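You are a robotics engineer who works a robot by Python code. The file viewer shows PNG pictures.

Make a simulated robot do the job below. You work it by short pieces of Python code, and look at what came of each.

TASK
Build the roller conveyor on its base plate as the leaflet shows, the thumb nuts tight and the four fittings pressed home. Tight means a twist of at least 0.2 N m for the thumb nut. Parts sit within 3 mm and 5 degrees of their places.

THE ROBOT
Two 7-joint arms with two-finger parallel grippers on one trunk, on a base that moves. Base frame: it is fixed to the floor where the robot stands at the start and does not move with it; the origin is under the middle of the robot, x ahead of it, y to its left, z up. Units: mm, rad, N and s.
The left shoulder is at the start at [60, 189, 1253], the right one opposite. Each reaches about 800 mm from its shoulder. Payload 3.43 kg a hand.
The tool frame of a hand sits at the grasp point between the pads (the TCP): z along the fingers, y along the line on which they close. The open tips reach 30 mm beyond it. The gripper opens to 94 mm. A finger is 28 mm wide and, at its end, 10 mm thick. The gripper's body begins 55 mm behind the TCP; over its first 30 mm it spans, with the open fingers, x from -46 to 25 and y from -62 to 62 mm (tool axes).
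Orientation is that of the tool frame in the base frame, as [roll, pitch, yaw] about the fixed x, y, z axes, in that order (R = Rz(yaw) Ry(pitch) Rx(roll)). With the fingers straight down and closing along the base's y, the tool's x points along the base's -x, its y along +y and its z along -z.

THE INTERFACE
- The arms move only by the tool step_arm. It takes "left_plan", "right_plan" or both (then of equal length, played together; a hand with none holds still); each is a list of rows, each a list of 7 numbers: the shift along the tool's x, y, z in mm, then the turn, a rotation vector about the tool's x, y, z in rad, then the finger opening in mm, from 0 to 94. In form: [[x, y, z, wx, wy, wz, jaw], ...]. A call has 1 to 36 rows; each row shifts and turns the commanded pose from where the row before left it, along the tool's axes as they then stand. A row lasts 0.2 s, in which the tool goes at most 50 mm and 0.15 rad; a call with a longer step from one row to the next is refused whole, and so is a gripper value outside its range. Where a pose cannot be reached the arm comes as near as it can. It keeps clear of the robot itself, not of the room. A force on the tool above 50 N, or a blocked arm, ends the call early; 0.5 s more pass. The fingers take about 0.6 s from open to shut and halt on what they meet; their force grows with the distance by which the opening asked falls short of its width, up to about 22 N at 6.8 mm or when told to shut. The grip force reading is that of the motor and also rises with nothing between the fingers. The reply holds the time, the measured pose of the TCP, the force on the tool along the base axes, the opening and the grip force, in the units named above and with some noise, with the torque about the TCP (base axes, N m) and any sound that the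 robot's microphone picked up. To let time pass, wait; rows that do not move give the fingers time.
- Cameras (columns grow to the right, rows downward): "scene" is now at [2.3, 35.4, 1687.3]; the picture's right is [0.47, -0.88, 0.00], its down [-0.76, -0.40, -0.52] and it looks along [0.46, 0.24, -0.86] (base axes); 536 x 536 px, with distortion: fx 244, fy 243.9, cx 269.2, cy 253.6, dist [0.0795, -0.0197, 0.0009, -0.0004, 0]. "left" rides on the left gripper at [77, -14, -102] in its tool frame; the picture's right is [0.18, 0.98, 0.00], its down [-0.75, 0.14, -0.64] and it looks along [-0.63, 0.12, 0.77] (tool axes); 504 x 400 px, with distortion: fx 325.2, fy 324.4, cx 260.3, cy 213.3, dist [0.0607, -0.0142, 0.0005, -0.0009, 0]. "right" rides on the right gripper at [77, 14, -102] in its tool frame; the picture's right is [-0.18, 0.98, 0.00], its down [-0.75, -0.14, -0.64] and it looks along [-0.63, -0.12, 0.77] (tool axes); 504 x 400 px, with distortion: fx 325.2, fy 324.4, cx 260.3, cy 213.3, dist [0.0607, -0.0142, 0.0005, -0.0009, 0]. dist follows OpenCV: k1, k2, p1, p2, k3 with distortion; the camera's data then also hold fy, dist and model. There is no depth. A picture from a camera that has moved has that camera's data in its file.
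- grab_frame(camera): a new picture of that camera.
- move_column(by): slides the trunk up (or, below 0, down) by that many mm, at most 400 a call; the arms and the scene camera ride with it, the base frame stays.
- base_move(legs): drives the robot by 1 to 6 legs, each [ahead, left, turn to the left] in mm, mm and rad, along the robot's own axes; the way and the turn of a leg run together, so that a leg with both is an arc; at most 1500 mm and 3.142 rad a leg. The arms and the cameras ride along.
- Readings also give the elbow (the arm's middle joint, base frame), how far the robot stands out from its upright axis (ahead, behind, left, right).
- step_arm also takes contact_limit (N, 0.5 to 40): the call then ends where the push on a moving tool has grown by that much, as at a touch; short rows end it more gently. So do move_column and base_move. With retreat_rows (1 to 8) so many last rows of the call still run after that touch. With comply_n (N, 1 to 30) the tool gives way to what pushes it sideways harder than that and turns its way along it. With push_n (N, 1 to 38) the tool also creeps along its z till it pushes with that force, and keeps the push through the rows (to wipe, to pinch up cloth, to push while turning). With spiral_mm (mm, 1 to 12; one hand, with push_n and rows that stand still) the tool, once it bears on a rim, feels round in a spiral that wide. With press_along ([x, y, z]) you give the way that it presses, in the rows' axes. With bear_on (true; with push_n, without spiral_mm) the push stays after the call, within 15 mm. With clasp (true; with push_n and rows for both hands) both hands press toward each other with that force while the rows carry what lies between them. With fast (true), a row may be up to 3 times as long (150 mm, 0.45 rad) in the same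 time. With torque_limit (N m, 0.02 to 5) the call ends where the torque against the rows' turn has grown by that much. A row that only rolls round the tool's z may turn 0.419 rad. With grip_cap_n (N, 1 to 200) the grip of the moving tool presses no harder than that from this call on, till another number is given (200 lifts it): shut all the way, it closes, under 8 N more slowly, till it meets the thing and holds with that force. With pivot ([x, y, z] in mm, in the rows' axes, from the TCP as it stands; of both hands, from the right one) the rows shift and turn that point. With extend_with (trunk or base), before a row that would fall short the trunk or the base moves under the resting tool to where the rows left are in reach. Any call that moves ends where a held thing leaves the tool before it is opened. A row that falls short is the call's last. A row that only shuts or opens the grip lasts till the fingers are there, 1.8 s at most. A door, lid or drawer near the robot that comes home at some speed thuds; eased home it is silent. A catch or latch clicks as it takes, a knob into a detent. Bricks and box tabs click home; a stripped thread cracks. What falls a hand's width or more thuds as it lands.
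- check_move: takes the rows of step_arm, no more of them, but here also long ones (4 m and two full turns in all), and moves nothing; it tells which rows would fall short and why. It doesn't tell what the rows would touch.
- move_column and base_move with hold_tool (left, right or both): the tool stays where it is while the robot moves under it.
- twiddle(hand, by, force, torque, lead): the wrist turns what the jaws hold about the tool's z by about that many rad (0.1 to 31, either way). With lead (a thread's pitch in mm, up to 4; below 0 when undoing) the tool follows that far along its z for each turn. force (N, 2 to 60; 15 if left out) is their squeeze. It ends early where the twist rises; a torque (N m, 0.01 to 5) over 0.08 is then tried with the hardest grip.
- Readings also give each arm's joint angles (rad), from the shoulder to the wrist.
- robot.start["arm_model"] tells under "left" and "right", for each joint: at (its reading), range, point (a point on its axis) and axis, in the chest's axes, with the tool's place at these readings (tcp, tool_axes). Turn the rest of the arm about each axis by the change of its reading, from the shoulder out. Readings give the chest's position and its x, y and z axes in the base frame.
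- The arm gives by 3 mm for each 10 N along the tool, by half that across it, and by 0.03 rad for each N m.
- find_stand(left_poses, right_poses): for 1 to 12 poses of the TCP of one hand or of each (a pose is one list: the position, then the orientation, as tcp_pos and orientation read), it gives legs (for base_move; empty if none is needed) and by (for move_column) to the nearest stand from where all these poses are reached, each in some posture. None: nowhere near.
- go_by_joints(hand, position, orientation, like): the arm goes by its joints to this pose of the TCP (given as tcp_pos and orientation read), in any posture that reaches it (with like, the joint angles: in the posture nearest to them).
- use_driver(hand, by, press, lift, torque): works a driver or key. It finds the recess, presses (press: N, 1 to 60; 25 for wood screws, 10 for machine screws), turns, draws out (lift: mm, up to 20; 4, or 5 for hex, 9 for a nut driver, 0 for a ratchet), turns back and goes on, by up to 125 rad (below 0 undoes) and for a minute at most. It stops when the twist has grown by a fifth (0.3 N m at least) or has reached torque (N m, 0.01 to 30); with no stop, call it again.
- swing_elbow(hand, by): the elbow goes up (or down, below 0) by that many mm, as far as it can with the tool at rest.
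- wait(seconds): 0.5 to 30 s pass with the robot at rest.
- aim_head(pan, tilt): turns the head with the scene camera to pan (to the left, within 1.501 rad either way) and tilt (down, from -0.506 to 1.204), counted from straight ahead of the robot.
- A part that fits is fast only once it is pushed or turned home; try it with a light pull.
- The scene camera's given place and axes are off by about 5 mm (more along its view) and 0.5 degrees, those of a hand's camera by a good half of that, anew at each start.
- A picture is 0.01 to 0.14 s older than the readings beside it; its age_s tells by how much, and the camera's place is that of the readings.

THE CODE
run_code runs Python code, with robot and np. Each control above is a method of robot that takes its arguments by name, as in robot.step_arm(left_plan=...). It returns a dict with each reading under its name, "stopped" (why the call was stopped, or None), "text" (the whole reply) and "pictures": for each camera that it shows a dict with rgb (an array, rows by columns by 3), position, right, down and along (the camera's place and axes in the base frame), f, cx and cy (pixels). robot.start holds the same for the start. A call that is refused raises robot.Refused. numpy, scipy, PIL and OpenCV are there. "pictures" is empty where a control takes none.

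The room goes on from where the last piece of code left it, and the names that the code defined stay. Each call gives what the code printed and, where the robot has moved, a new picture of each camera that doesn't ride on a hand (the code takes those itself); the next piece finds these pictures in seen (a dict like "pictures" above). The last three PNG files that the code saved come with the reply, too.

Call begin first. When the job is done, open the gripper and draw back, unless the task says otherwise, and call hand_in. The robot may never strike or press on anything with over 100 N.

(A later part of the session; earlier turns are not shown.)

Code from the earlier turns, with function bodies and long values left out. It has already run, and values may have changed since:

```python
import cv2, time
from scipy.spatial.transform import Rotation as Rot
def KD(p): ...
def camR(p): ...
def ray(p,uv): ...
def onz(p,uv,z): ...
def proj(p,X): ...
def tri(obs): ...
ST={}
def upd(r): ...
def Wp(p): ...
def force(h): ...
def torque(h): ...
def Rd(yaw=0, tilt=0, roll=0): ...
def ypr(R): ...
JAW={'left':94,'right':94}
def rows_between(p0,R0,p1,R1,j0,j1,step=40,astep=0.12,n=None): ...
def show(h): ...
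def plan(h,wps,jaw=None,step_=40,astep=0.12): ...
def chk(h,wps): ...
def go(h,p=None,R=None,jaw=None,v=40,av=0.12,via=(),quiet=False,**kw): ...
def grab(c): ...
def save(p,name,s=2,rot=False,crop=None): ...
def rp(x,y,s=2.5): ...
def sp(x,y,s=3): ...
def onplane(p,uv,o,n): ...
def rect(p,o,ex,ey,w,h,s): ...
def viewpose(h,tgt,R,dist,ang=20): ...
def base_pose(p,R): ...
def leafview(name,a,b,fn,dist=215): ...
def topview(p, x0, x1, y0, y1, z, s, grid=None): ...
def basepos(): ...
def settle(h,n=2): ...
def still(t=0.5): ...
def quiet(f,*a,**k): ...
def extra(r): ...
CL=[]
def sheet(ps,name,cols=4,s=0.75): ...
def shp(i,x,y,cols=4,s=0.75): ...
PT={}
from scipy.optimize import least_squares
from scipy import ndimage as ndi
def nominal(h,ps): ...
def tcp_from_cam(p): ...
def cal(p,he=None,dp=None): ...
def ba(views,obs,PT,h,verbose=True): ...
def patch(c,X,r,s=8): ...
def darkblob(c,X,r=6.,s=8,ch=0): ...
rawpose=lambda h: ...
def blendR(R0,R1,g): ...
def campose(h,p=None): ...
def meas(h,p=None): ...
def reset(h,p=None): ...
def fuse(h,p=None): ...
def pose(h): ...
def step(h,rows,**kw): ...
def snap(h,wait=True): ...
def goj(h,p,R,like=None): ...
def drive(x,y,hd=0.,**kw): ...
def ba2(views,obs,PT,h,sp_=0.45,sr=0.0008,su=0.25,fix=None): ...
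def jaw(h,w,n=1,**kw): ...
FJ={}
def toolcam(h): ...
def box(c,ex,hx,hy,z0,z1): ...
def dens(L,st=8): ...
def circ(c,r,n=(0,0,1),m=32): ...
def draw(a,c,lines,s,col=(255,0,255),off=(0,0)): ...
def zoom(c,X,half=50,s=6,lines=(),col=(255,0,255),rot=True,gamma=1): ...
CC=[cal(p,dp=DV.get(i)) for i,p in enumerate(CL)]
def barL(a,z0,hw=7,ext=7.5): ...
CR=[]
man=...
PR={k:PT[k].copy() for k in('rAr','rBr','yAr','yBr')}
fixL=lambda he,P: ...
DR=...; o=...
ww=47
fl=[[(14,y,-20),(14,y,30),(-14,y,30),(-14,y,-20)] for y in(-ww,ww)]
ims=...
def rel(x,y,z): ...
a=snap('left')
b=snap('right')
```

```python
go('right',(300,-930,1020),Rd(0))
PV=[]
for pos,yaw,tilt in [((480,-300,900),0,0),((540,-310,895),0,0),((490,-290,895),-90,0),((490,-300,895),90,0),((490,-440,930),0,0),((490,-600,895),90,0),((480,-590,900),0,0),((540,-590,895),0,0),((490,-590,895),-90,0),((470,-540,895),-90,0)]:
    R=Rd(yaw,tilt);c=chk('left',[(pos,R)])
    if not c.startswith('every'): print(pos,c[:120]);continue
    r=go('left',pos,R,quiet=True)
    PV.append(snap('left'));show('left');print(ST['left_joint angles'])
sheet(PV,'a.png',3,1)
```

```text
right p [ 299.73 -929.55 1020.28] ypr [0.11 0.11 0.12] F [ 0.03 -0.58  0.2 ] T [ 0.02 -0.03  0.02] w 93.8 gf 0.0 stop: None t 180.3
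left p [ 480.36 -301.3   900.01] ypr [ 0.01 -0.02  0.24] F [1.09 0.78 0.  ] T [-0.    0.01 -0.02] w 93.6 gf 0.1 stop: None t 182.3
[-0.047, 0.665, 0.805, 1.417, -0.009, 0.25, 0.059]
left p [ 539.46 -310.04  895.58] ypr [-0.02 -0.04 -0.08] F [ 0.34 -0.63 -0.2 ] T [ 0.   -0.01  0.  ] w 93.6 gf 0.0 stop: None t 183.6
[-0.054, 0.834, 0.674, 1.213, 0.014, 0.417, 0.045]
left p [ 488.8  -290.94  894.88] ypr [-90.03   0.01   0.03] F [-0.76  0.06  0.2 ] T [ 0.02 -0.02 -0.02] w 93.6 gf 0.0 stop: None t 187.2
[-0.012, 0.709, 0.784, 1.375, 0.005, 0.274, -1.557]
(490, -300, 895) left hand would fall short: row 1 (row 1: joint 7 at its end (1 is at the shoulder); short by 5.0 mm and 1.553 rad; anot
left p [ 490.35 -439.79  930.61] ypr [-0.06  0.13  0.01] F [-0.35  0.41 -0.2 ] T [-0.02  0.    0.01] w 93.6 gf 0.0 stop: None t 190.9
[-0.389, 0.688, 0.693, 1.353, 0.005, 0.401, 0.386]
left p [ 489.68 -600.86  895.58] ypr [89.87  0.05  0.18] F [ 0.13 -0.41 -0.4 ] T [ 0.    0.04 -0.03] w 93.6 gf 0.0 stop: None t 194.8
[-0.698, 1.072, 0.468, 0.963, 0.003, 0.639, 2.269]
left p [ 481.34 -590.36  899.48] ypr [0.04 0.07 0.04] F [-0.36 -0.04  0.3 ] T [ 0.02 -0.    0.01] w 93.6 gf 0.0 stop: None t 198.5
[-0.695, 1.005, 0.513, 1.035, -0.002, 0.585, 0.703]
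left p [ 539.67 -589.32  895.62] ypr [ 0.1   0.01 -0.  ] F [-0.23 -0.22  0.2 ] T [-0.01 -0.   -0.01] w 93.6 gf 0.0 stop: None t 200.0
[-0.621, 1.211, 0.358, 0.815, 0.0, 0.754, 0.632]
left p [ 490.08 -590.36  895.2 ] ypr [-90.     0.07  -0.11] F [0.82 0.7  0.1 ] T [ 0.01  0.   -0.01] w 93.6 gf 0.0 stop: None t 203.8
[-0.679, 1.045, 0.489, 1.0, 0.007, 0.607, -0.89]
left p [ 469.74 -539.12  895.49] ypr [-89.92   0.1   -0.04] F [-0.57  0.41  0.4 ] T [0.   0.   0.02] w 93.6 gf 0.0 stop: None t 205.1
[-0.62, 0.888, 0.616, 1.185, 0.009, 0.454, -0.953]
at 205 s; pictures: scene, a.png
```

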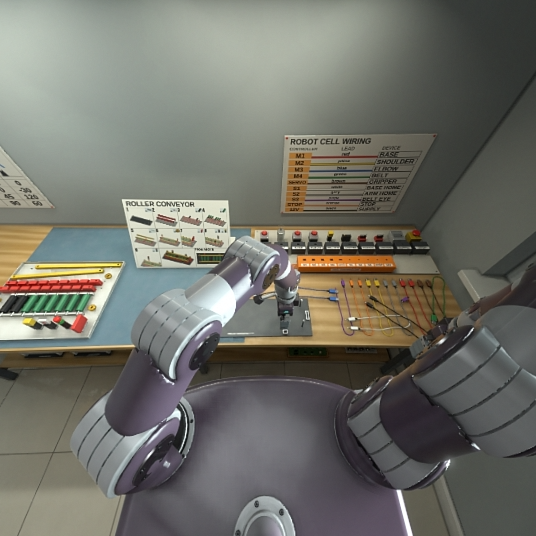

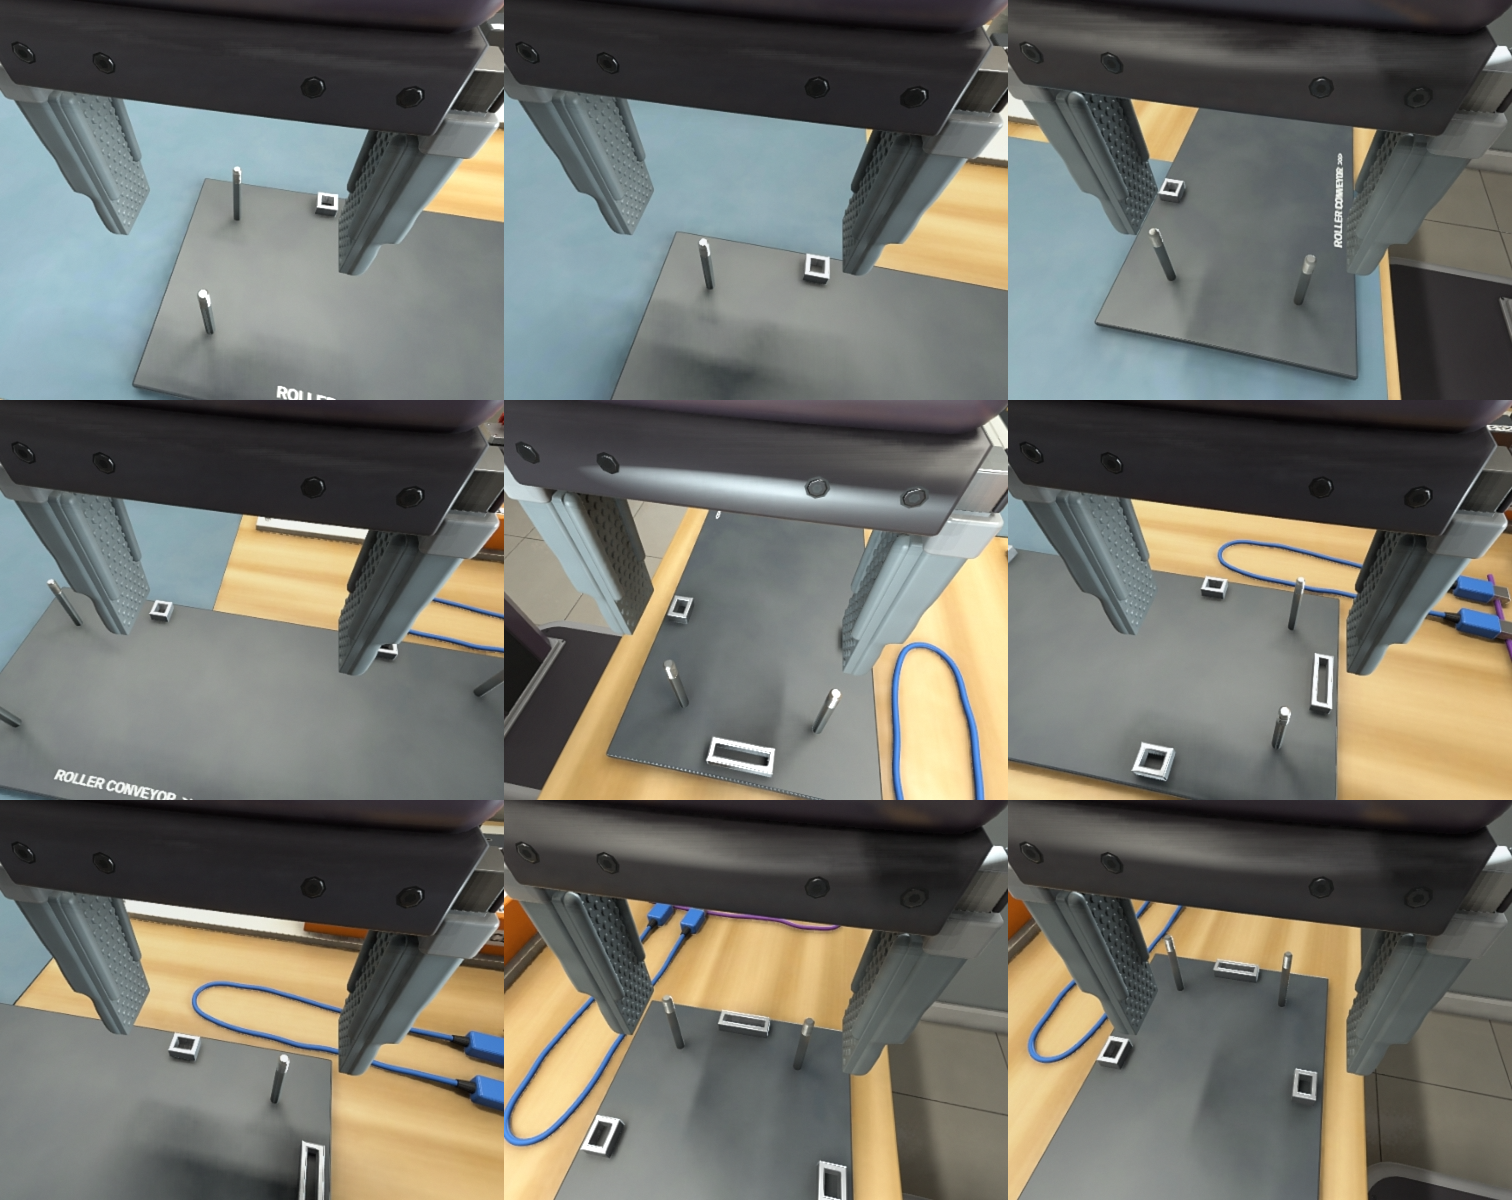

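```python
PC=[cal(p) for p in PV]
q=lambda i,x,y:(PC[i],shp(i,x,y,3,1))
pts={'sFL':[q(0,203,294),q(2,1310,259)],'sBL':[q(0,236,171),q(1,703,243),q(2,1154,232),q(3,51,583)],
'sFR':[q(4,670,663),q(5,1285,712),q(7,808,1022),q(8,1288,955)],'sBR':[q(4,836,694),q(5,1300,581),q(6,284,1058),q(7,668,1000),q(8,1169,940)],
'bFL':[q(0,210,332),q(2,1299,302)],'bBL':[q(0,237,219),q(1,710,288),q(2,1172,279)],'bFR':[q(4,685,705),q(5,1277,746),q(7,798,1068)],'bBR':[q(4,817,730),q(5,1292,628),q(7,680,1047)],
'kL':[q(0,327,201),q(1,817,266),q(2,1171,187),q(3,161,609)],'kB':[q(5,1214,585),q(6,184,1044),q(7,602,1134)],'kF':[q(4,680,606),q(5,1153,759),q(8,1305,1083)],'kS':[q(4,741,755),q(5,1323,681),q(7,744,1020)],
'cFL':[q(0,133,383),q(2,1357,375)],'cBL':[q(0,205,179),q(1,676,232),q(2,1096,322)],'cBR':[q(5,1339,600),q(6,331,1060)],'cFR':[q(4,607,753),q(8,1329,979)]}
PP={}
for k,o in pts.items():
    PP[k],res=tri(o);print(k,PP[k],np.abs(res).max())
ims=[]
for k,vs in dict(FL=(0,2),BL=(1,2),FR=(4,5),BR=(4,6)).items():
    for i in vs: ims.append(zoom(PC[i],PP['s'+k]-[0,0,22],(24,34),8,gamma=0.8))
sheet(ims,'a.png',4,1)
```

```text
sFL [ 454.91 -290.31  846.75] 0.0
sBL [ 538.08 -290.52  845.01] 1.7
sFR [ 455.78 -614.88  842.78] 1.1
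sBR [ 539.24 -614.52  842.06] 2.6
bFL [ 453.74 -289.76  790.04] 0.2
bBL [ 537.92 -289.63  788.79] 0.5
bFR [ 455.01 -615.21  785.29] 0.6
bBR [ 539.54 -614.89  786.06] 0.6
kL [ 561.49 -356.98  798.03] 1.3
kB [ 561.14 -547.85  797.71] 0.6
kF [ 432.36 -548.33  797.41] 0.6
kS [ 497.07 -639.25  796.45] 0.8
cFL [ 420.25 -255.77  793.7 ] 0.1
cBL [ 572.36 -254.94  790.95] 0.6
cBR [ 578.39 -650.6   780.96] 0.6
cFR [ 419.53 -649.62  786.44] 0.7
at 205 s; pictures: a.png
```

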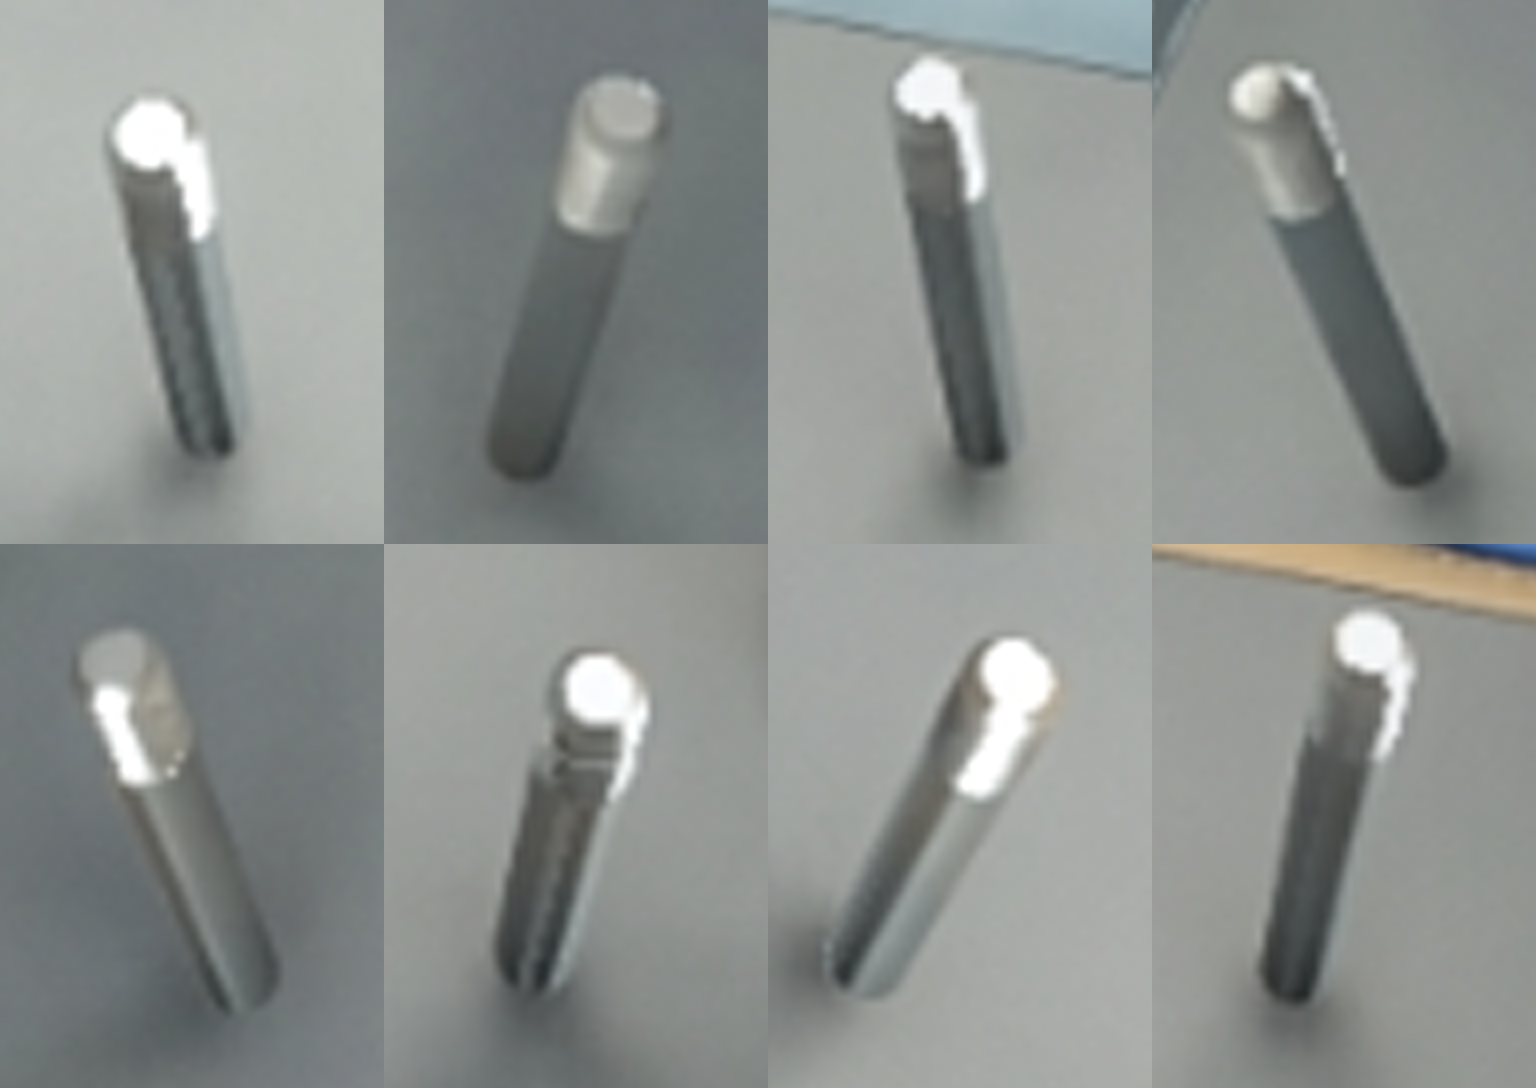

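```python
def vis(c,X,m=6):
    # True where the point is in the picture and not behind the own gripper (coarse mask)
    uv=np.atleast_2d(proj(c,X));ok=(uv[:,0]>m)&(uv[:,0]<504-m)&(uv[:,1]>m)&(uv[:,1]<400-m)
    mk=gmask(c['hand'],c.get('w',94));i=np.clip(uv[:,1].astype(int),0,399);j=np.clip(uv[:,0].astype(int),0,503)
    return ok&~mk[i,j]
_gm={}
def gmask(h,w):
    key=(h,round(w))
    if key in _gm: return _gm[key]
    c=toolcam(h);m=np.zeros((400,504),np.uint8)
    def hull(P):
        uv=proj(c,np.array(P,float));uv=uv[uv[:,0]>-900];cv2.fillConvexPoly(m,cv2.convexHull(uv.astype(np.int32)),1)
    for s in(1,-1):
        hull([(x,s*(w/2+y),z) for x in(-14.5,14.5) for y in(-0.5,10.5) for z in(5,30.5)])
        hull([(x,s*(w/2+y),z) for x in(-14.5,14.5) for y in(-1.5,16) for z in(-50,12)])
        hull([(x,s*(w/2+y),z) for x in(-16,16) for y in(0,20) for z in(-55,-35)])
    a,b=((0,262),(504,322)) if h=='left' else((0,312),(504,242))
    cv2.fillConvexPoly(m,np.array([a,b,(504,400),(0,400)],np.int32),1)
    m=cv2.dilate(m,np.ones((5,5),np.uint8))>0;_gm[key]=m;return m
ims=[]
for k in('kL','kB','kF','kS'):
    n=0
    for i,c in enumerate(PC):
        if vis(c,PP[k]).all() and n<4:
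            a=patch(c,np.r_[PP[k][:2],797.5],24,7).copy();cv2.drawMarker(a,(168,168),(255,0,255),0,12,1);cv2.putText(a,'%s %d'%(k,i),(2,14),0,.5,(255,0,255),1);ims.append(a);n+=1
    while n<4: ims.append(ims[-1]*0);n+=1
sheet(ims,'a.png',4,1)
a=PC[0]['rgb'].copy();a[gmask('left',94)]//=3;b=CR[1]['rgb'].copy();b[gmask('right',94)]//=3
sheet([a,b],'b.png',2,1)
```

```text
at 205 s; pictures: a.png, b.png
```

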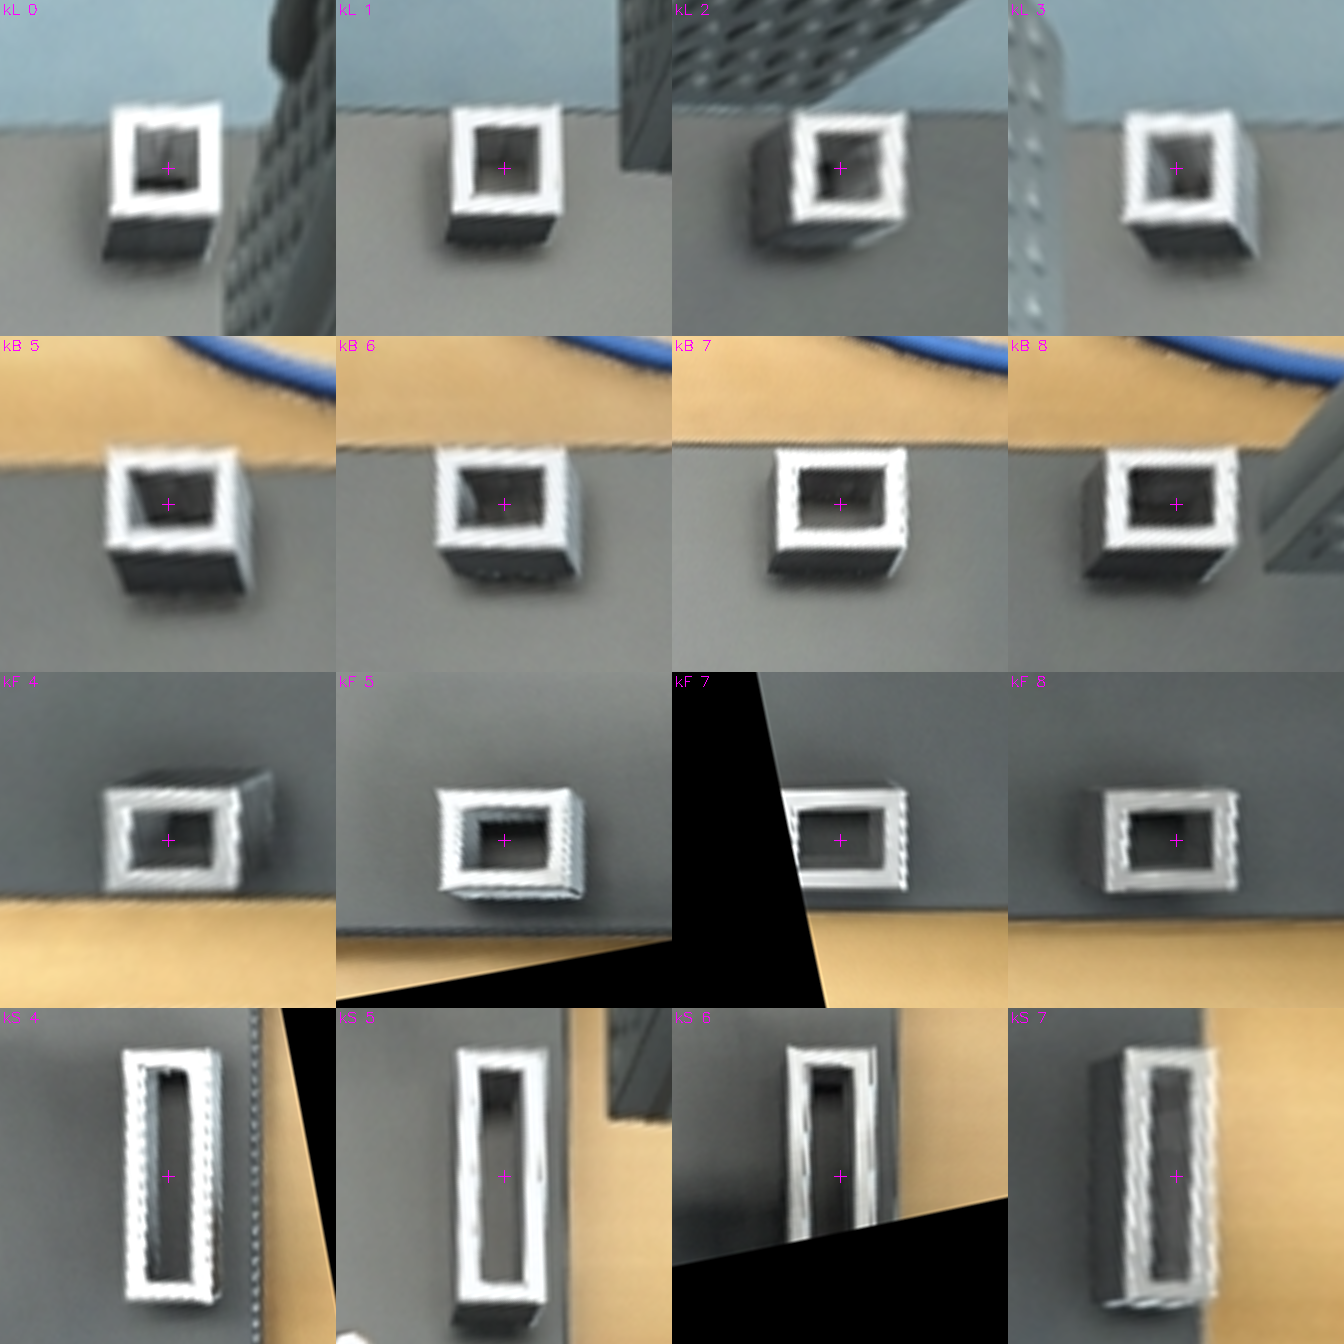

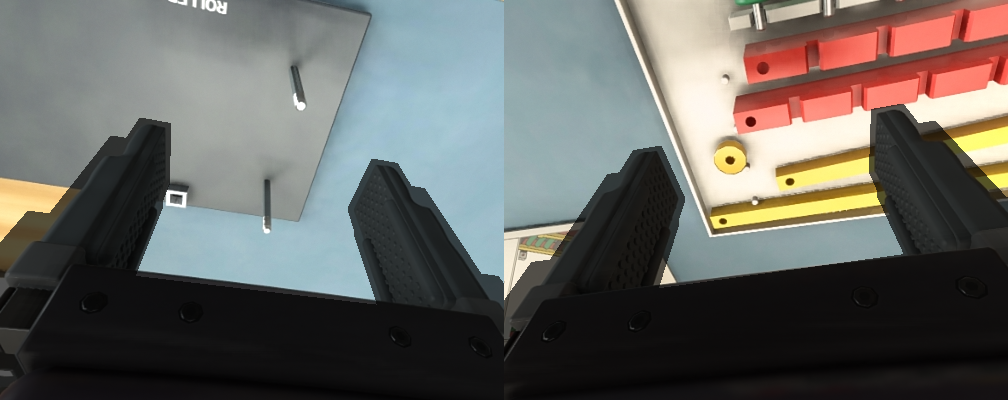

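```python
def seg(a,b,out,pol=0,ch='g',st=1.5,trim=1.,tag=''):
    # out: 3D direction pointing to the outside; pol=+1: the inside is higher in channel ch
    a=np.array(a,float);b=np.array(b,float);L=np.linalg.norm(b-a);t=(b-a)/L;n=max(2,int(round((L-2*trim)/st,1)))
    return dict(k='seg',a=a,b=b,out=np.array(out,float),pol=pol,ch=ch,n=n,tr=trim/L,tag=tag)
def cyl(a,b,r,pol=0,ch='g',st=1.5,tag=''):
    a=np.array(a,float);b=np.array(b,float);return dict(k='cyl',a=a,b=b,r=r,pol=pol,ch=ch,n=max(2,int(np.linalg.norm(b-a)/st)),tag=tag)
def ring(c,r,nrm=(0,0,1),pol=0,ch='g',n=36,side=0,tag=''):
    return dict(k='ring',c=np.array(c,float),r=r,nrm=np.array(nrm,float),pol=pol,ch=ch,n=n,side=side,tag=tag)
def samples(e,cp,n):
    if e['k']=='seg':
        s=np.linspace(e['tr'],1-e['tr'],n)[:,None];X=e['a']+(e['b']-e['a'])*s
        return X,np.tile(e['b']-e['a'],(n,1)),np.tile(e['out'],(n,1)),np.ones(n,bool)
    if e['k']=='cyl':
        t=e['b']-e['a'];t=t/np.linalg.norm(t);s=np.linspace(0,1,n)[:,None];A=e['a']+(e['b']-e['a'])*s
        v=cp-e['a'];v=v-t*(v@t);d=np.linalg.norm(v);v/=d;w=np.cross(t,v);q_=e['r']/d
        o=[v*q_+sg*w*np.sqrt(1-q_*q_) for sg in(1,-1)]
        return np.vstack([A+e['r']*x for x in o]),np.tile(t,(2*n,1)),np.repeat(o,n,0),np.ones(2*n,bool)
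    nr=e['nrm']/np.linalg.norm(e['nrm']);a=np.cross(nr,[1,0,0] if abs(nr[0])<.8 else[0,1,0]);a/=np.linalg.norm(a);b=np.cross(nr,a)
    t=np.arange(n)*2*np.pi/n;o=np.cos(t)[:,None]*a+np.sin(t)[:,None]*b;X=e['c']+e['r']*o
    v=cp-X;v-=np.outer(v@nr,nr);v/=np.linalg.norm(v,axis=1)[:,None];dt=(v*o).sum(1)
    return X,np.cross(nr,o),o,(np.ones(n,bool) if e['side']==0 else dt*e['side']>0.0)
CH={'g':(.33,.34,.33),'r':(1,0,0),'G':(0,1,0),'b':(0,0,1),'red':(1,-.6,-.4),'yel':(.5,.5,-1),'grn':(-.7,1,-.3)}
def chan(p,ch):
    c=p.setdefault('_ch',{})
    if ch not in c: c[ch]=(p['rgb'].astype(np.float32)@np.array(CH[ch],np.float32))
    return c[ch]
def findedges(c,p,model,rng,thr,occl=None,usemask=True):
    out=[]
    for j,e in enumerate(model):
        if e is None: continue
        X,T,O,ok=samples(e,c['position'],e['n']);uv=proj(c,X)
        ok=ok&(uv[:,0]>5)&(uv[:,0]<499)&(uv[:,1]>5)&(uv[:,1]<395)
        if not ok.any(): continue
        if usemask:
            mk=gmask(p['hand'],p.get('w',94));ok&=~mk[np.clip(uv[:,1].astype(int),0,399),np.clip(uv[:,0].astype(int),0,503)]
        if occl is not None: ok&=occl(c,X,e)
        if not ok.any(): continue
        t=proj(c,X+T/np.linalg.norm(T,axis=1)[:,None]*.2)-uv;t/=np.linalg.norm(t,axis=1)[:,None]+1e-9;n=np.c_[-t[:,1],t[:,0]]
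        n*=np.sign((n*(proj(c,X+O*.2)-uv)).sum(1))[:,None]
        s=np.arange(-rng-1,rng+1.01,.25);im=chan(p,e['ch']);pr=0
        for o in(-.7,0,.7):
            P=uv[:,None]+n[:,None]*s[None,:,None]+t[:,None]*o
            pr=pr+cv2.remap(im,P[...,0].astype(np.float32),P[...,1].astype(np.float32),cv2.INTER_CUBIC)/3
        g=-ndi.gaussian_filter1d(pr,2.2,axis=1,order=1)*4
        g=np.abs(g) if e['pol']==0 else g*e['pol']
        for i in np.where(ok)[0]:
            k=4+np.argmax(g[i,4:-4]);a,b,d=g[i,k-1:k+2]
            if b<thr or b<a or b<d: continue
            sk=s[k]+.25*(a-d)/(2*(a-2*b+d)-1e-9)
            out.append((j,i,*(uv[i]+n[i]*sk),*n[i],b))
    return np.array(out).reshape(-1,7)
def efit(views,mf,x0,sig,rngs=(3,2,1.5),thr=6,vs=0.45,occl=None,extra_=None,cams=None,usemask=True,verbose=True,su=0.5):
    x0=np.array(x0,float);sig=np.array(sig,float);nx=len(x0);V=len(views);free=vs>0 and cams is None
    z=np.r_[x0,np.zeros(3*V if free else 0)];base=cams or[cal(p) for p in views]
    def cam(i,z):
        if not free: return base[i]
        c=dict(base[i]);c['position']=c['position']+z[nx+3*i:nx+3*i+3];return c
    for rng in rngs:
        m=mf(z[:nx]);ns=[e['n'] if e else 0 for e in m]
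        E=[findedges(cam(i,z),views[i],m,rng,thr,occl,usemask) for i in range(V)]
        def f(z,raw=False):
            m=mf(z[:nx]);r=[]
            for i in range(V):
                if not len(E[i]): continue
                c=cam(i,z);X=np.zeros((len(E[i]),3))
                for j in np.unique(E[i][:,0]).astype(int):
                    k=E[i][:,0]==j;X[k]=samples(m[j],c['position'],ns[j])[0][E[i][k,1].astype(int)]
                r.append(((proj(c,X)-E[i][:,2:4])*E[i][:,4:6]).sum(1))
            r=np.concatenate(r) if r else np.zeros(0)
            if raw: return r
            k=0.35*max(1,rng/2);r=np.sign(r)*k*np.sqrt(np.log1p((r/k)**2))/su
            ex=[] if extra_ is None else extra_(z[:nx],[cam(i,z) for i in range(V)])
            return np.r_[r,(z[:nx]-x0)/sig,z[nx:]/(vs if free else 1),ex]
        s=least_squares(f,z,x_scale='jac',max_nfev=15);z=s.x
    r=f(z,True);sd=np.sqrt(np.diag(np.linalg.inv(s.jac.T@s.jac)))[:nx]
    if verbose: print('fit',z[:nx],'sd',sd,'n',[len(e) for e in E],'mad',np.median(np.abs(r)).round(3) if len(r) else None,'inl',np.mean(np.abs(r)<.6).round(2) if len(r) else None)
    return dict(x=z[:nx],sd=sd,cams=[cam(i,z) for i in range(V)],E=E,r=r,dv=z[nx:].reshape(-1,3))
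def mlines(m,c):
    L=[]
    for e in m:
        if e is None: continue
        if e['k']=='seg': L+=dens([[e['a'],e['b']]])
        elif e['k']=='cyl': X=samples(e,c['position'],6)[0];L+=[X[:6],X[6:]]
        else: L.append(circ(e['c'],e['r'],e['nrm']))
    return L
def frame(x):  # x,y,z,yaw,rx,ry (deg)
    return np.array(x[:3],float),Rot.from_euler('zxy',x[3:6],degrees=True).as_matrix()
def xf(m,t,R):
    o=[]
    for e in m:
        if e is None: o.append(None);continue
        e=dict(e)
        for k in('a','b','c'):
            if k in e: e[k]=t+R@e[k]
        for k in('out','nrm'):
            if k in e: e[k]=R@e[k]
        o.append(e)
    return o
def rectm(cx,cy,z,hx,hy,pol,ch='g',st=1.5,trim=1.,tag=''):
    return [seg((cx+s*hx,cy-hy,z),(cx+s*hx,cy+hy,z),(s,0,0),pol,ch,st,trim,tag) for s in(1,-1)]+[seg((cx-hx,cy+s*hy,z),(cx+hx,cy+s*hy,z),(0,s,0),pol,ch,st,trim,tag) for s in(1,-1)]
def platem(x):
    sx,sy,kx,ky,ks,hk,hs,px,py1,py2=x[6:16];m=[]
    for cx,cy,hx,hy in((kx,ky,7.6,7.6),(kx,-ky,7.2,9.2),(-kx,-ky,7.2,9.2),(0,-ks,18.2,6.2)):
        m+=rectm(cx,cy,hk,hx,hy,1,tag='k')+rectm(cx,cy,hk,hx-3,hy-3,-1,tag='k')
    for a in(1,-1):
        for b in(1,-1): m+=[cyl((a*sx,b*sy,3),(a*sx,b*sy,hs-4),3.0,0,st=2.5,tag='s'),ring((a*sx,b*sy,hs),2.1,pol=1,n=16,tag='t')]
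    m+=[seg((px,-py2,0),(px,py1,0),(1,0,0),-1,st=6,tag='e'),seg((-px,-py2,0),(-px,py1,0),(-1,0,0),0,st=6,tag='e') if 0 else None,None,None]
    return xf(m,*frame(x[:6]))
def uz(c,X,half,s,x,y):
    u=proj(c,np.array(X,float)) if len(X)==3 else np.array(X);hx,hy=(half,half) if np.isscalar(half) else half
    return np.array([int(u[0]-hx)+(2*hx*s-x)/s-.5,int(u[1]-hy)+(2*hy*s-y)/s-.5])
clk={'FL':[(0,150,134),(2,237,109)],'BL':[(1,161,88),(2,107,93)],'FR':[(4,112,118),(5,213,145)],'BR':[(4,248,131),(6,216,98)]}
for k,o in clk.items():
    print(k,tri([(PC[i],uz(PC[i],PP['s'+k]-[0,0,22],(24,34),8,x,y)) for i,x,y in o]))
x0=[497,-452.6,789,0.05,0,0,42,162.3,65,95,186.5,8,54,76,197,197]
F=efit(PV,platem,x0,[2,2,2,1,1,.5,1,1,2,2,2,2,3,3,1,1],rngs=(3,2,1.5,1.2));print(F['dv'])
```

```text
FL (array([ 454.73, -290.27,  847.4 ]), [array([ 0., -0.]), array([0., 0.])])
BL (array([ 538.61, -290.67,  846.38]), [array([ 0.2, -0.5]), array([0.5, 0.2])])
FR (array([ 455.43, -615.33,  844.17]), [array([-0.3,  0.3]), array([-0.4, -0.4])])
BR (array([ 539.33, -614.5 ,  843.41]), [array([-1. ,  0.6]), array([-0.4, -1. ])])
fit [ 497.11 -452.52  787.69    0.1     0.36   -0.01   42.02  162.07   65.11   95.09  186.25    9.35   56.95   77.9   197.    197.  ] sd [0.16 0.15 0.37 0.02 0.03 0.04 0.05 0.15 0.07 0.12 0.17 0.28 0.28 0.18 1.   1.  ] n [161, 129, 168, 163, 259, 298, 192, 288, 304] mad 0.184 inl 0.92
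[[-0.41 -0.77 -0.  ]
 [-0.25 -0.12 -0.38]
 [ 0.51  0.31 -0.31]
 [ 0.41 -0.    0.26]
 [ 0.33 -0.03  0.65]
 [-0.36  0.36  0.18]
 [-0.17 -0.45 -0.07]
 [ 0.01  0.74  0.03]
 [-0.08 -0.04 -0.28]]
at 205 s; pictures: none, as the robot has not moved
```

```python
PLATE=F['x'].copy();PLATE[7]=162.3
def orthoBar(c,a,z,s=3.5):
    l,r=PT[a+'l'],PT[a+'r'];ex=(r-l);ex[2]=0;ex/=np.linalg.norm(ex);ey=np.cross(ex,[0,0,1.]);m=(l+r)/2;m[2]=z
    im=rect(c,m-180*ex-15*ey,ex,ey,360,30,s).copy()
    for k in np.arange(-3.5,4): cv2.line(im,(int(round((180+k*38)*s)),0),(int(round((180+k*38)*s)),im.shape[0]),(255,255,0),1)
    return im
ims=[orthoBar(CC[i],a,813.6,4) for i,a in((15,'rA'),(15,'rB'),(2,'rA'),(10,'rA'),(10,'rB'),(4,'rB'),(12,'rB'))]
sheet(ims,'a.png',1,1)
def rollm(x):
    cx,y0,z,pitch,yaw,r,hl,rp_,hp=x;m=[];R=Rot.from_euler('z',yaw,degrees=True).as_matrix()
    for i in range(8):
        c=np.array([cx,y0,z])+R@[0,-(i-3.5)*pitch,0];u=R[:,0]
        m+=[cyl(c-u*(hl-3),c+u*(hl-3),r,*((-1,'g') if i<2 else(1,'grn')),st=5)]
        for sg in(1,-1): m+=[ring(c+sg*u*hl,r,u,*((-1,'g') if i<2 else(1,'grn')),n=24,tag=('e',sg))]
    return m
def occR(c,X,e):
    if e['k']!='ring': return np.ones(len(X),bool)
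    v=c['position']-X;o=(X-e['c'])/e['r'];far=(v@e['nrm'])*e['tag'][1]<0
    return far&((v*o).sum(1)>0.25*np.linalg.norm(v,axis=1))&(o[:,2]>0.2)
vs=[0,1,4,7,8,9,12,13,14,15]
FRo=efit([CL[i] for i in vs],rollm,[567,367,800,38,-0.3,12,34,2.5,47],[3,3,3,.5,1,1,2,.1,.1],cams=[CC[i] for i in vs],occl=occR,rngs=(4,3,2))
sheet([zoom(CC[i],X,(120,80),3,mlines(rollm(FRo['x']),CC[i])) for i,X in((1,(567,470,800)),(4,(567,470,800)),(8,(567,280,800)),(14,(567,280,800)))],'b.png',2,1)
```

```text
fit [566.07 367.61 797.95  38.07  -0.47  11.62  33.64   2.5   47.  ] sd [0.03 0.02 0.05 0.01 0.02 0.02 0.03 0.1  0.1 ] n [197, 103, 90, 93, 222, 186, 63, 187, 212, 247] mad 0.237 inl 0.86
at 205 s; pictures: a.png, b.png
```

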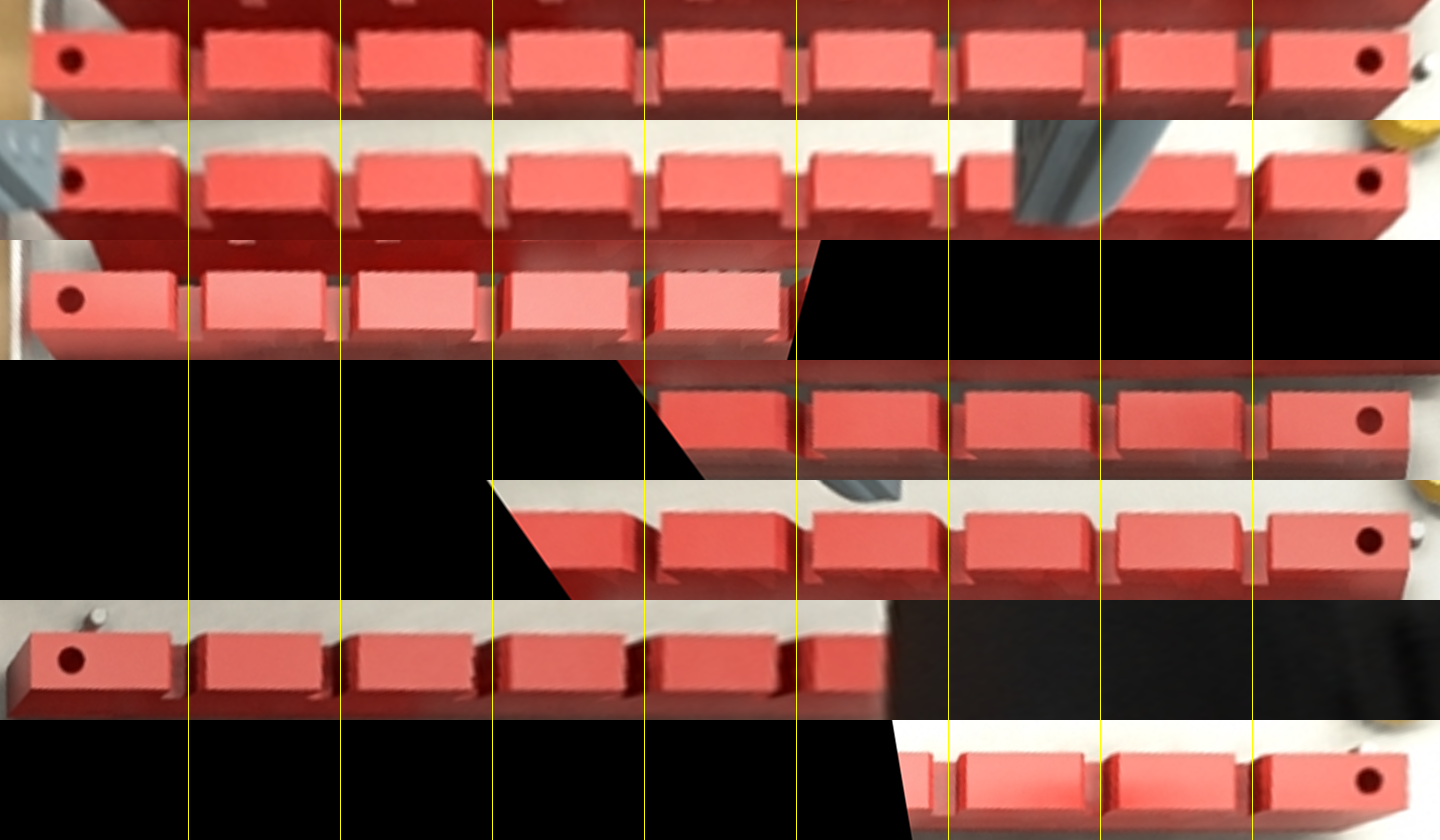

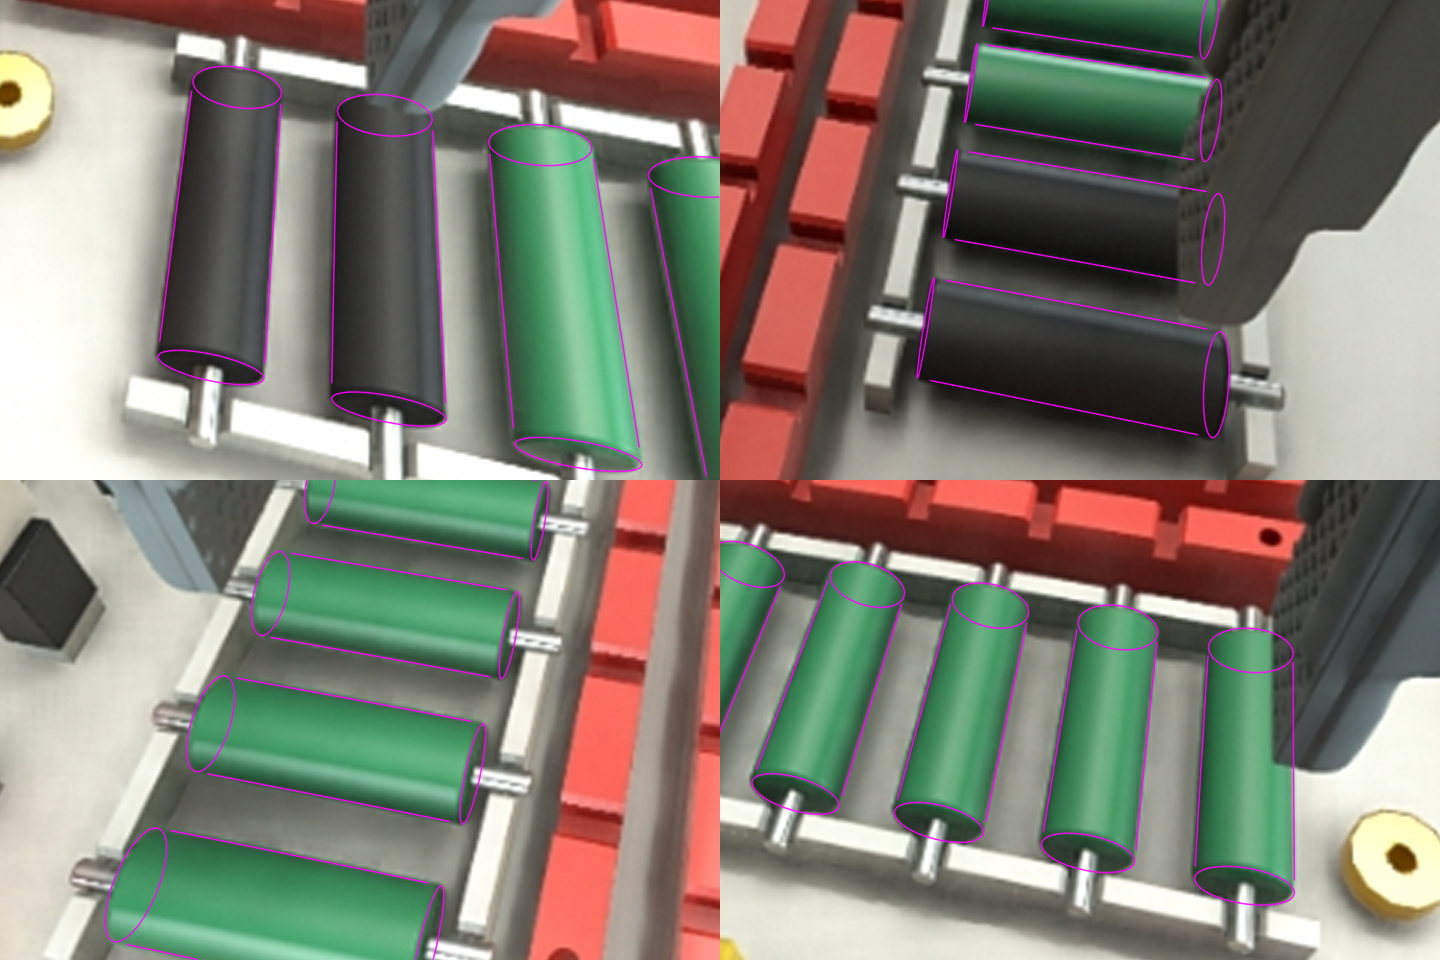

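```python
ROLL=FRo['x'].copy()
go('left',rel(400,200,1000),Rd(-90),via=[((470,-520,960),Rd(-90))])
drive(135,200)
def railm(x,H=28.,ch='red',notch=True,hl=172.3,bottom=True):
    # frame at the middle of the top face, long axis = local y
    m=[];ys=[-hl]+[k*38+d for k in np.arange(-3.5,4) for d in(-4.2,4.2)]+[hl] if notch else[-hl,hl]
    for a,b in zip(ys[::2],ys[1::2]):
        for s in(1,-1): m.append(seg((s*7,a,0),(s*7,b,0),(s,0,0),0,ch,2.5,2,('top',s)))
        for y,s in((a,-1),(b,1)): m.append(seg((-7,y,0),(7,y,0),(0,s,0),1 if abs(y)<hl else 0,'r' if abs(y)<hl else ch,1.5,2,('cross',s,abs(y)<hl)))
    if bottom:
        for s in(1,-1): m.append(seg((s*7,-hl,-H),(s*7,hl,-H),(s,0,-1),1,ch,3,2,('bot',s)))
    for s in(1,-1): m.append(ring((0,s*162.3,0),3.25,pol=-1,ch='r',n=20,tag=('hole',s)))
    return xf(m,*frame(x[:6]))
def barx(a):
    l,r=PT[a+'l'],PT[a+'r'];d=l-r;return np.r_[(l+r)/2,np.degrees(np.arctan2(-d[0],d[1])),0,0]
for a in('rA','rB','yA','yB'): print(a,barx(a))
go('left',(640,520,905),Rd(-90));v1=snap('left')
go('left',(640,260,905),Rd(-90));v2=snap('left')
for v,ks in((v1,('rAl','rBl','yAl')),(v2,('rAr','rBr','yAr'))):
    for k in ks:
        b=darkblob(cal(v),PT[k]);print(k,None if b is None else b[0]-PT[k])
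```

```text
(pose re-synced)
left p [ 453.93 -270.05  998.66] ypr [-89.89   0.39   0.39] F [-0.21  0.45  0.  ] T [-0.02  0.01  0.04] w 93.6 gf 0.1 stop: None t 207.3
base [128.88 199.52] 0.69 None 211.7
rA [629.92 394.33 813.64  -0.36   0.     0.  ]
rB [657.39 380.81 813.52   0.55   0.     0.  ]
yA [707.94 398.35 797.27   4.41   0.     0.  ]
yB [749.24 335.99 797.3    0.76   0.     0.  ]
left p [640.23 520.14 904.82] ypr [-90.1   -0.05   0.1 ] F [-0.48  0.59  0.4 ] T [ 0.01  0.05 -0.05] w 93.6 gf 0.0 stop: None t 213.7
left p [640.48 259.86 904.8 ] ypr [-89.97   0.01   0.05] F [-0.31  0.27  0.5 ] T [0.01 0.02 0.03] w 93.6 gf 0.0 stop: None t 216.7
rAl [-0.91 -0.42  0.  ]
rBl [-0.78 -0.45  0.  ]
yAl [-0.77 -0.35  0.  ]
rAr [0.05 0.05 0.  ]
rBr [ 0.17 -0.03  0.  ]
yAr [0.36 0.19 0.  ]
at 217 s; pictures: scene
```

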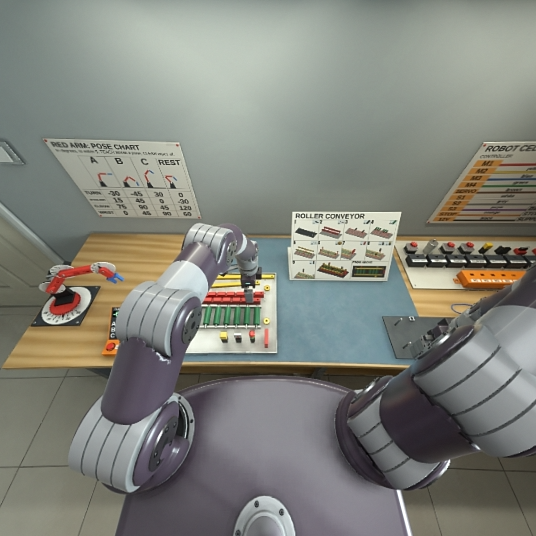

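```python
def toolview(p):
    c=toolcam(p['hand']);c['rgb']=p['rgb'];c['hand']=p['hand'];c['w']=p['w'];return c
def occBar(c,X,e):
    t=e['tag'];v=c['position']-X
    if t[0]=='bot': 
        o=e['out'];return (v@(o-(o@UP[0])*UP[0]))>0.5
    if t[0]=='cross': return (v@e['out'])>0 if t[2] else np.ones(len(X),bool)
    return np.ones(len(X),bool)
UP=[np.array([0,0,1.])]
xb=barx('rB')
go('left',(xb[0],xb[1],813.6+36),Rd(-90+xb[3]),jaw=18,via=[((xb[0],xb[1],900),Rd(-90+xb[3]))],v=25)
v=snap('left');c=cal(v)
F=efit([v],lambda x:railm(x,bottom=False),xb,[2,2,.3,.2,.01,.01],vs=0,occl=occBar)
t,R=v['tcpc'];print('rail in tool',R.T@(F['x'][:3]-t),'w',v['w'])
save(zoom(c,(252,150),(180,150),3,mlines(railm(F['x']),c)),'a.png',1)
```

```text
left p [657.   380.44 850.19] ypr [-89.47   0.02  -0.01] F [ 0.81  0.03 -0.2 ] T [0.01 0.   0.01] w 17.6 gf 0.0 stop: None t 219.3
fit [657.56 381.59 813.39   0.49   0.    -0.  ] sd [0.06 0.1  0.23 0.07 0.01 0.01] n [60] mad 0.125 inl 0.98
rail in tool [ 1.22  0.71 37.01] w 17.6
at 220 s; pictures: scene, a.png
```

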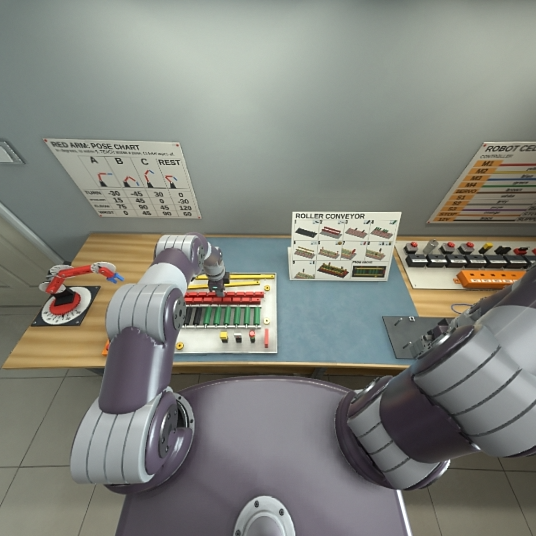

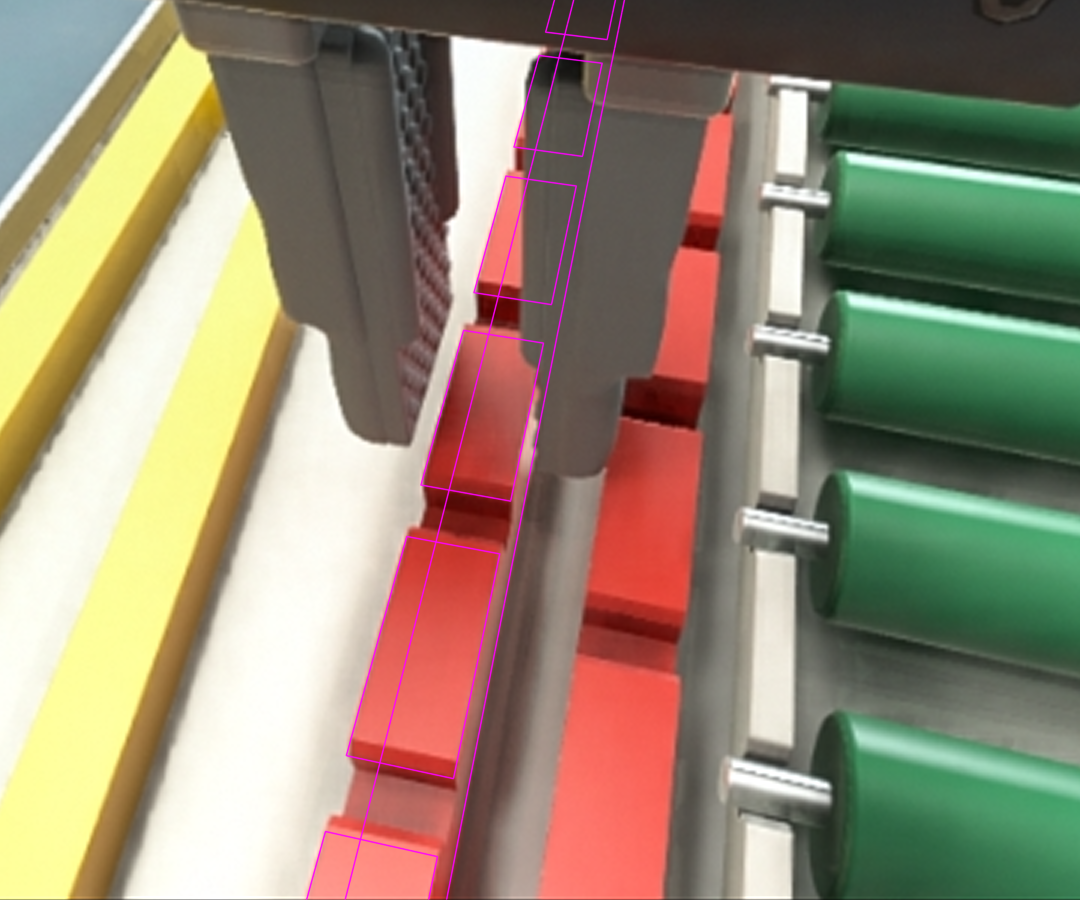

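```python
for a in('rA','rB'):
  for i in(4,6,8,12,20):
    F_=efit([CL[i]],lambda x:[e for e in railm(x,bottom=False) if e['tag'][0]!='hole'],barx(a),[2,2,.01,.2,.01,.01],cams=[CC[i]],occl=occBar,verbose=False)
    print(a,i,ypr(CL[i]['tcpc'][1]).round(0),(F_['x']-barx(a))[[0,1,3]],len(F_['r']))
def mv(h,d,w=None,n=None,v=25,**kw):
    # shift in the bench frame
    p,R=pose(h);d=np.array(d,float);n=n or max(1,int(np.ceil(np.linalg.norm(d)/v)))
    r=step(h,[list(R.T@d/n)+[0,0,0,JAW[h] if w is None else w]]*n,**kw);return r
d=F['x'][:3]-v['tcpc'][0]
mv('left',[d[0],0.8,0])
mv('left',[0,0,-22],v=4,contact_limit=4);show('left')
```

```text
rA 4 [-90.   0.   0.] [-0.29 -0.32 -0.11] 160
rA 6 [90. -0.  0.] [-0.1  -1.15 -0.06] 68
rA 8 [90. -0.  0.] [ 0.25 -2.34 -0.09] 167
rA 12 [-90.   0.  -0.] [ 0.14 -0.42 -0.11] 79
rA 20 [-90. -15.   0.] [-0.16 -0.46 -0.04] 104
rB 4 [-90.   0.   0.] [-0.48 -0.33 -0.18] 151
rB 6 [90. -0.  0.] [-0.14 -1.12 -0.01] 55
rB 8 [90. -0.  0.] [-0.01 -2.05 -0.06] 167
rB 12 [-90.   0.  -0.] [ 0.06 -0.34 -0.12] 91
rB 20 [-90. -15.   0.] [-0.18 -0.47 -0.09] 94
left p [657.77 381.14 827.88] ypr [-89.48   0.08  -0.05] F [ 0.28  0.53 -0.4 ] T [0.   0.01 0.  ] w 17.6 gf 0.0 stop: None t 221.7
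at 222 s; pictures: scene
```

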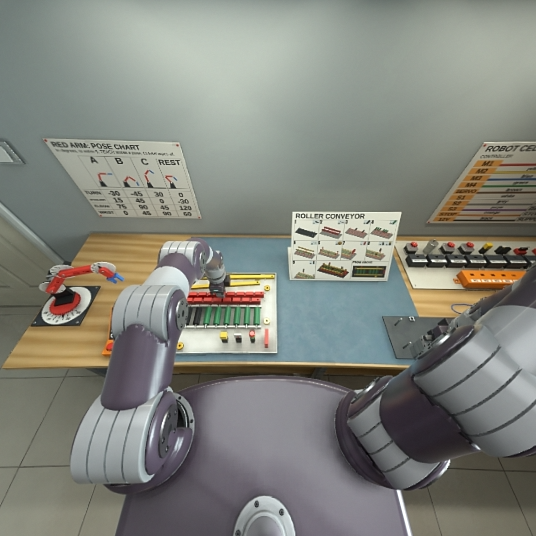

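```python
jaw('left',0);still();show('left');g0=snap('left')
mv('left',[0,0,12],v=4);show('left')
mv('left',[0,0,68],v=15);g1=snap('left');show('left')
sheet([g0,g1],'a.png',2,1.6)
```

```text
left p [657.77 381.14 827.88] ypr [-89.48   0.08  -0.05] F [-1.26 -0.24  1.4 ] T [0.28 0.01 0.07] w 13.5 gf 22.2 stop: None t 222.8
left p [657.91 381.27 839.87] ypr [-89.48   0.07  -0.06] F [ 0.63  0.12 -1.4 ] T [ 0.    0.01 -0.01] w 13.5 gf 21.8 stop: None t 224.4
left p [658.03 381.25 907.93] ypr [-89.49   0.08  -0.08] F [ 0.11  0.85 -1.6 ] T [-0.01  0.    0.01] w 13.5 gf 21.9 stop: None t 226.2
at 226 s; pictures: scene, a.png
```

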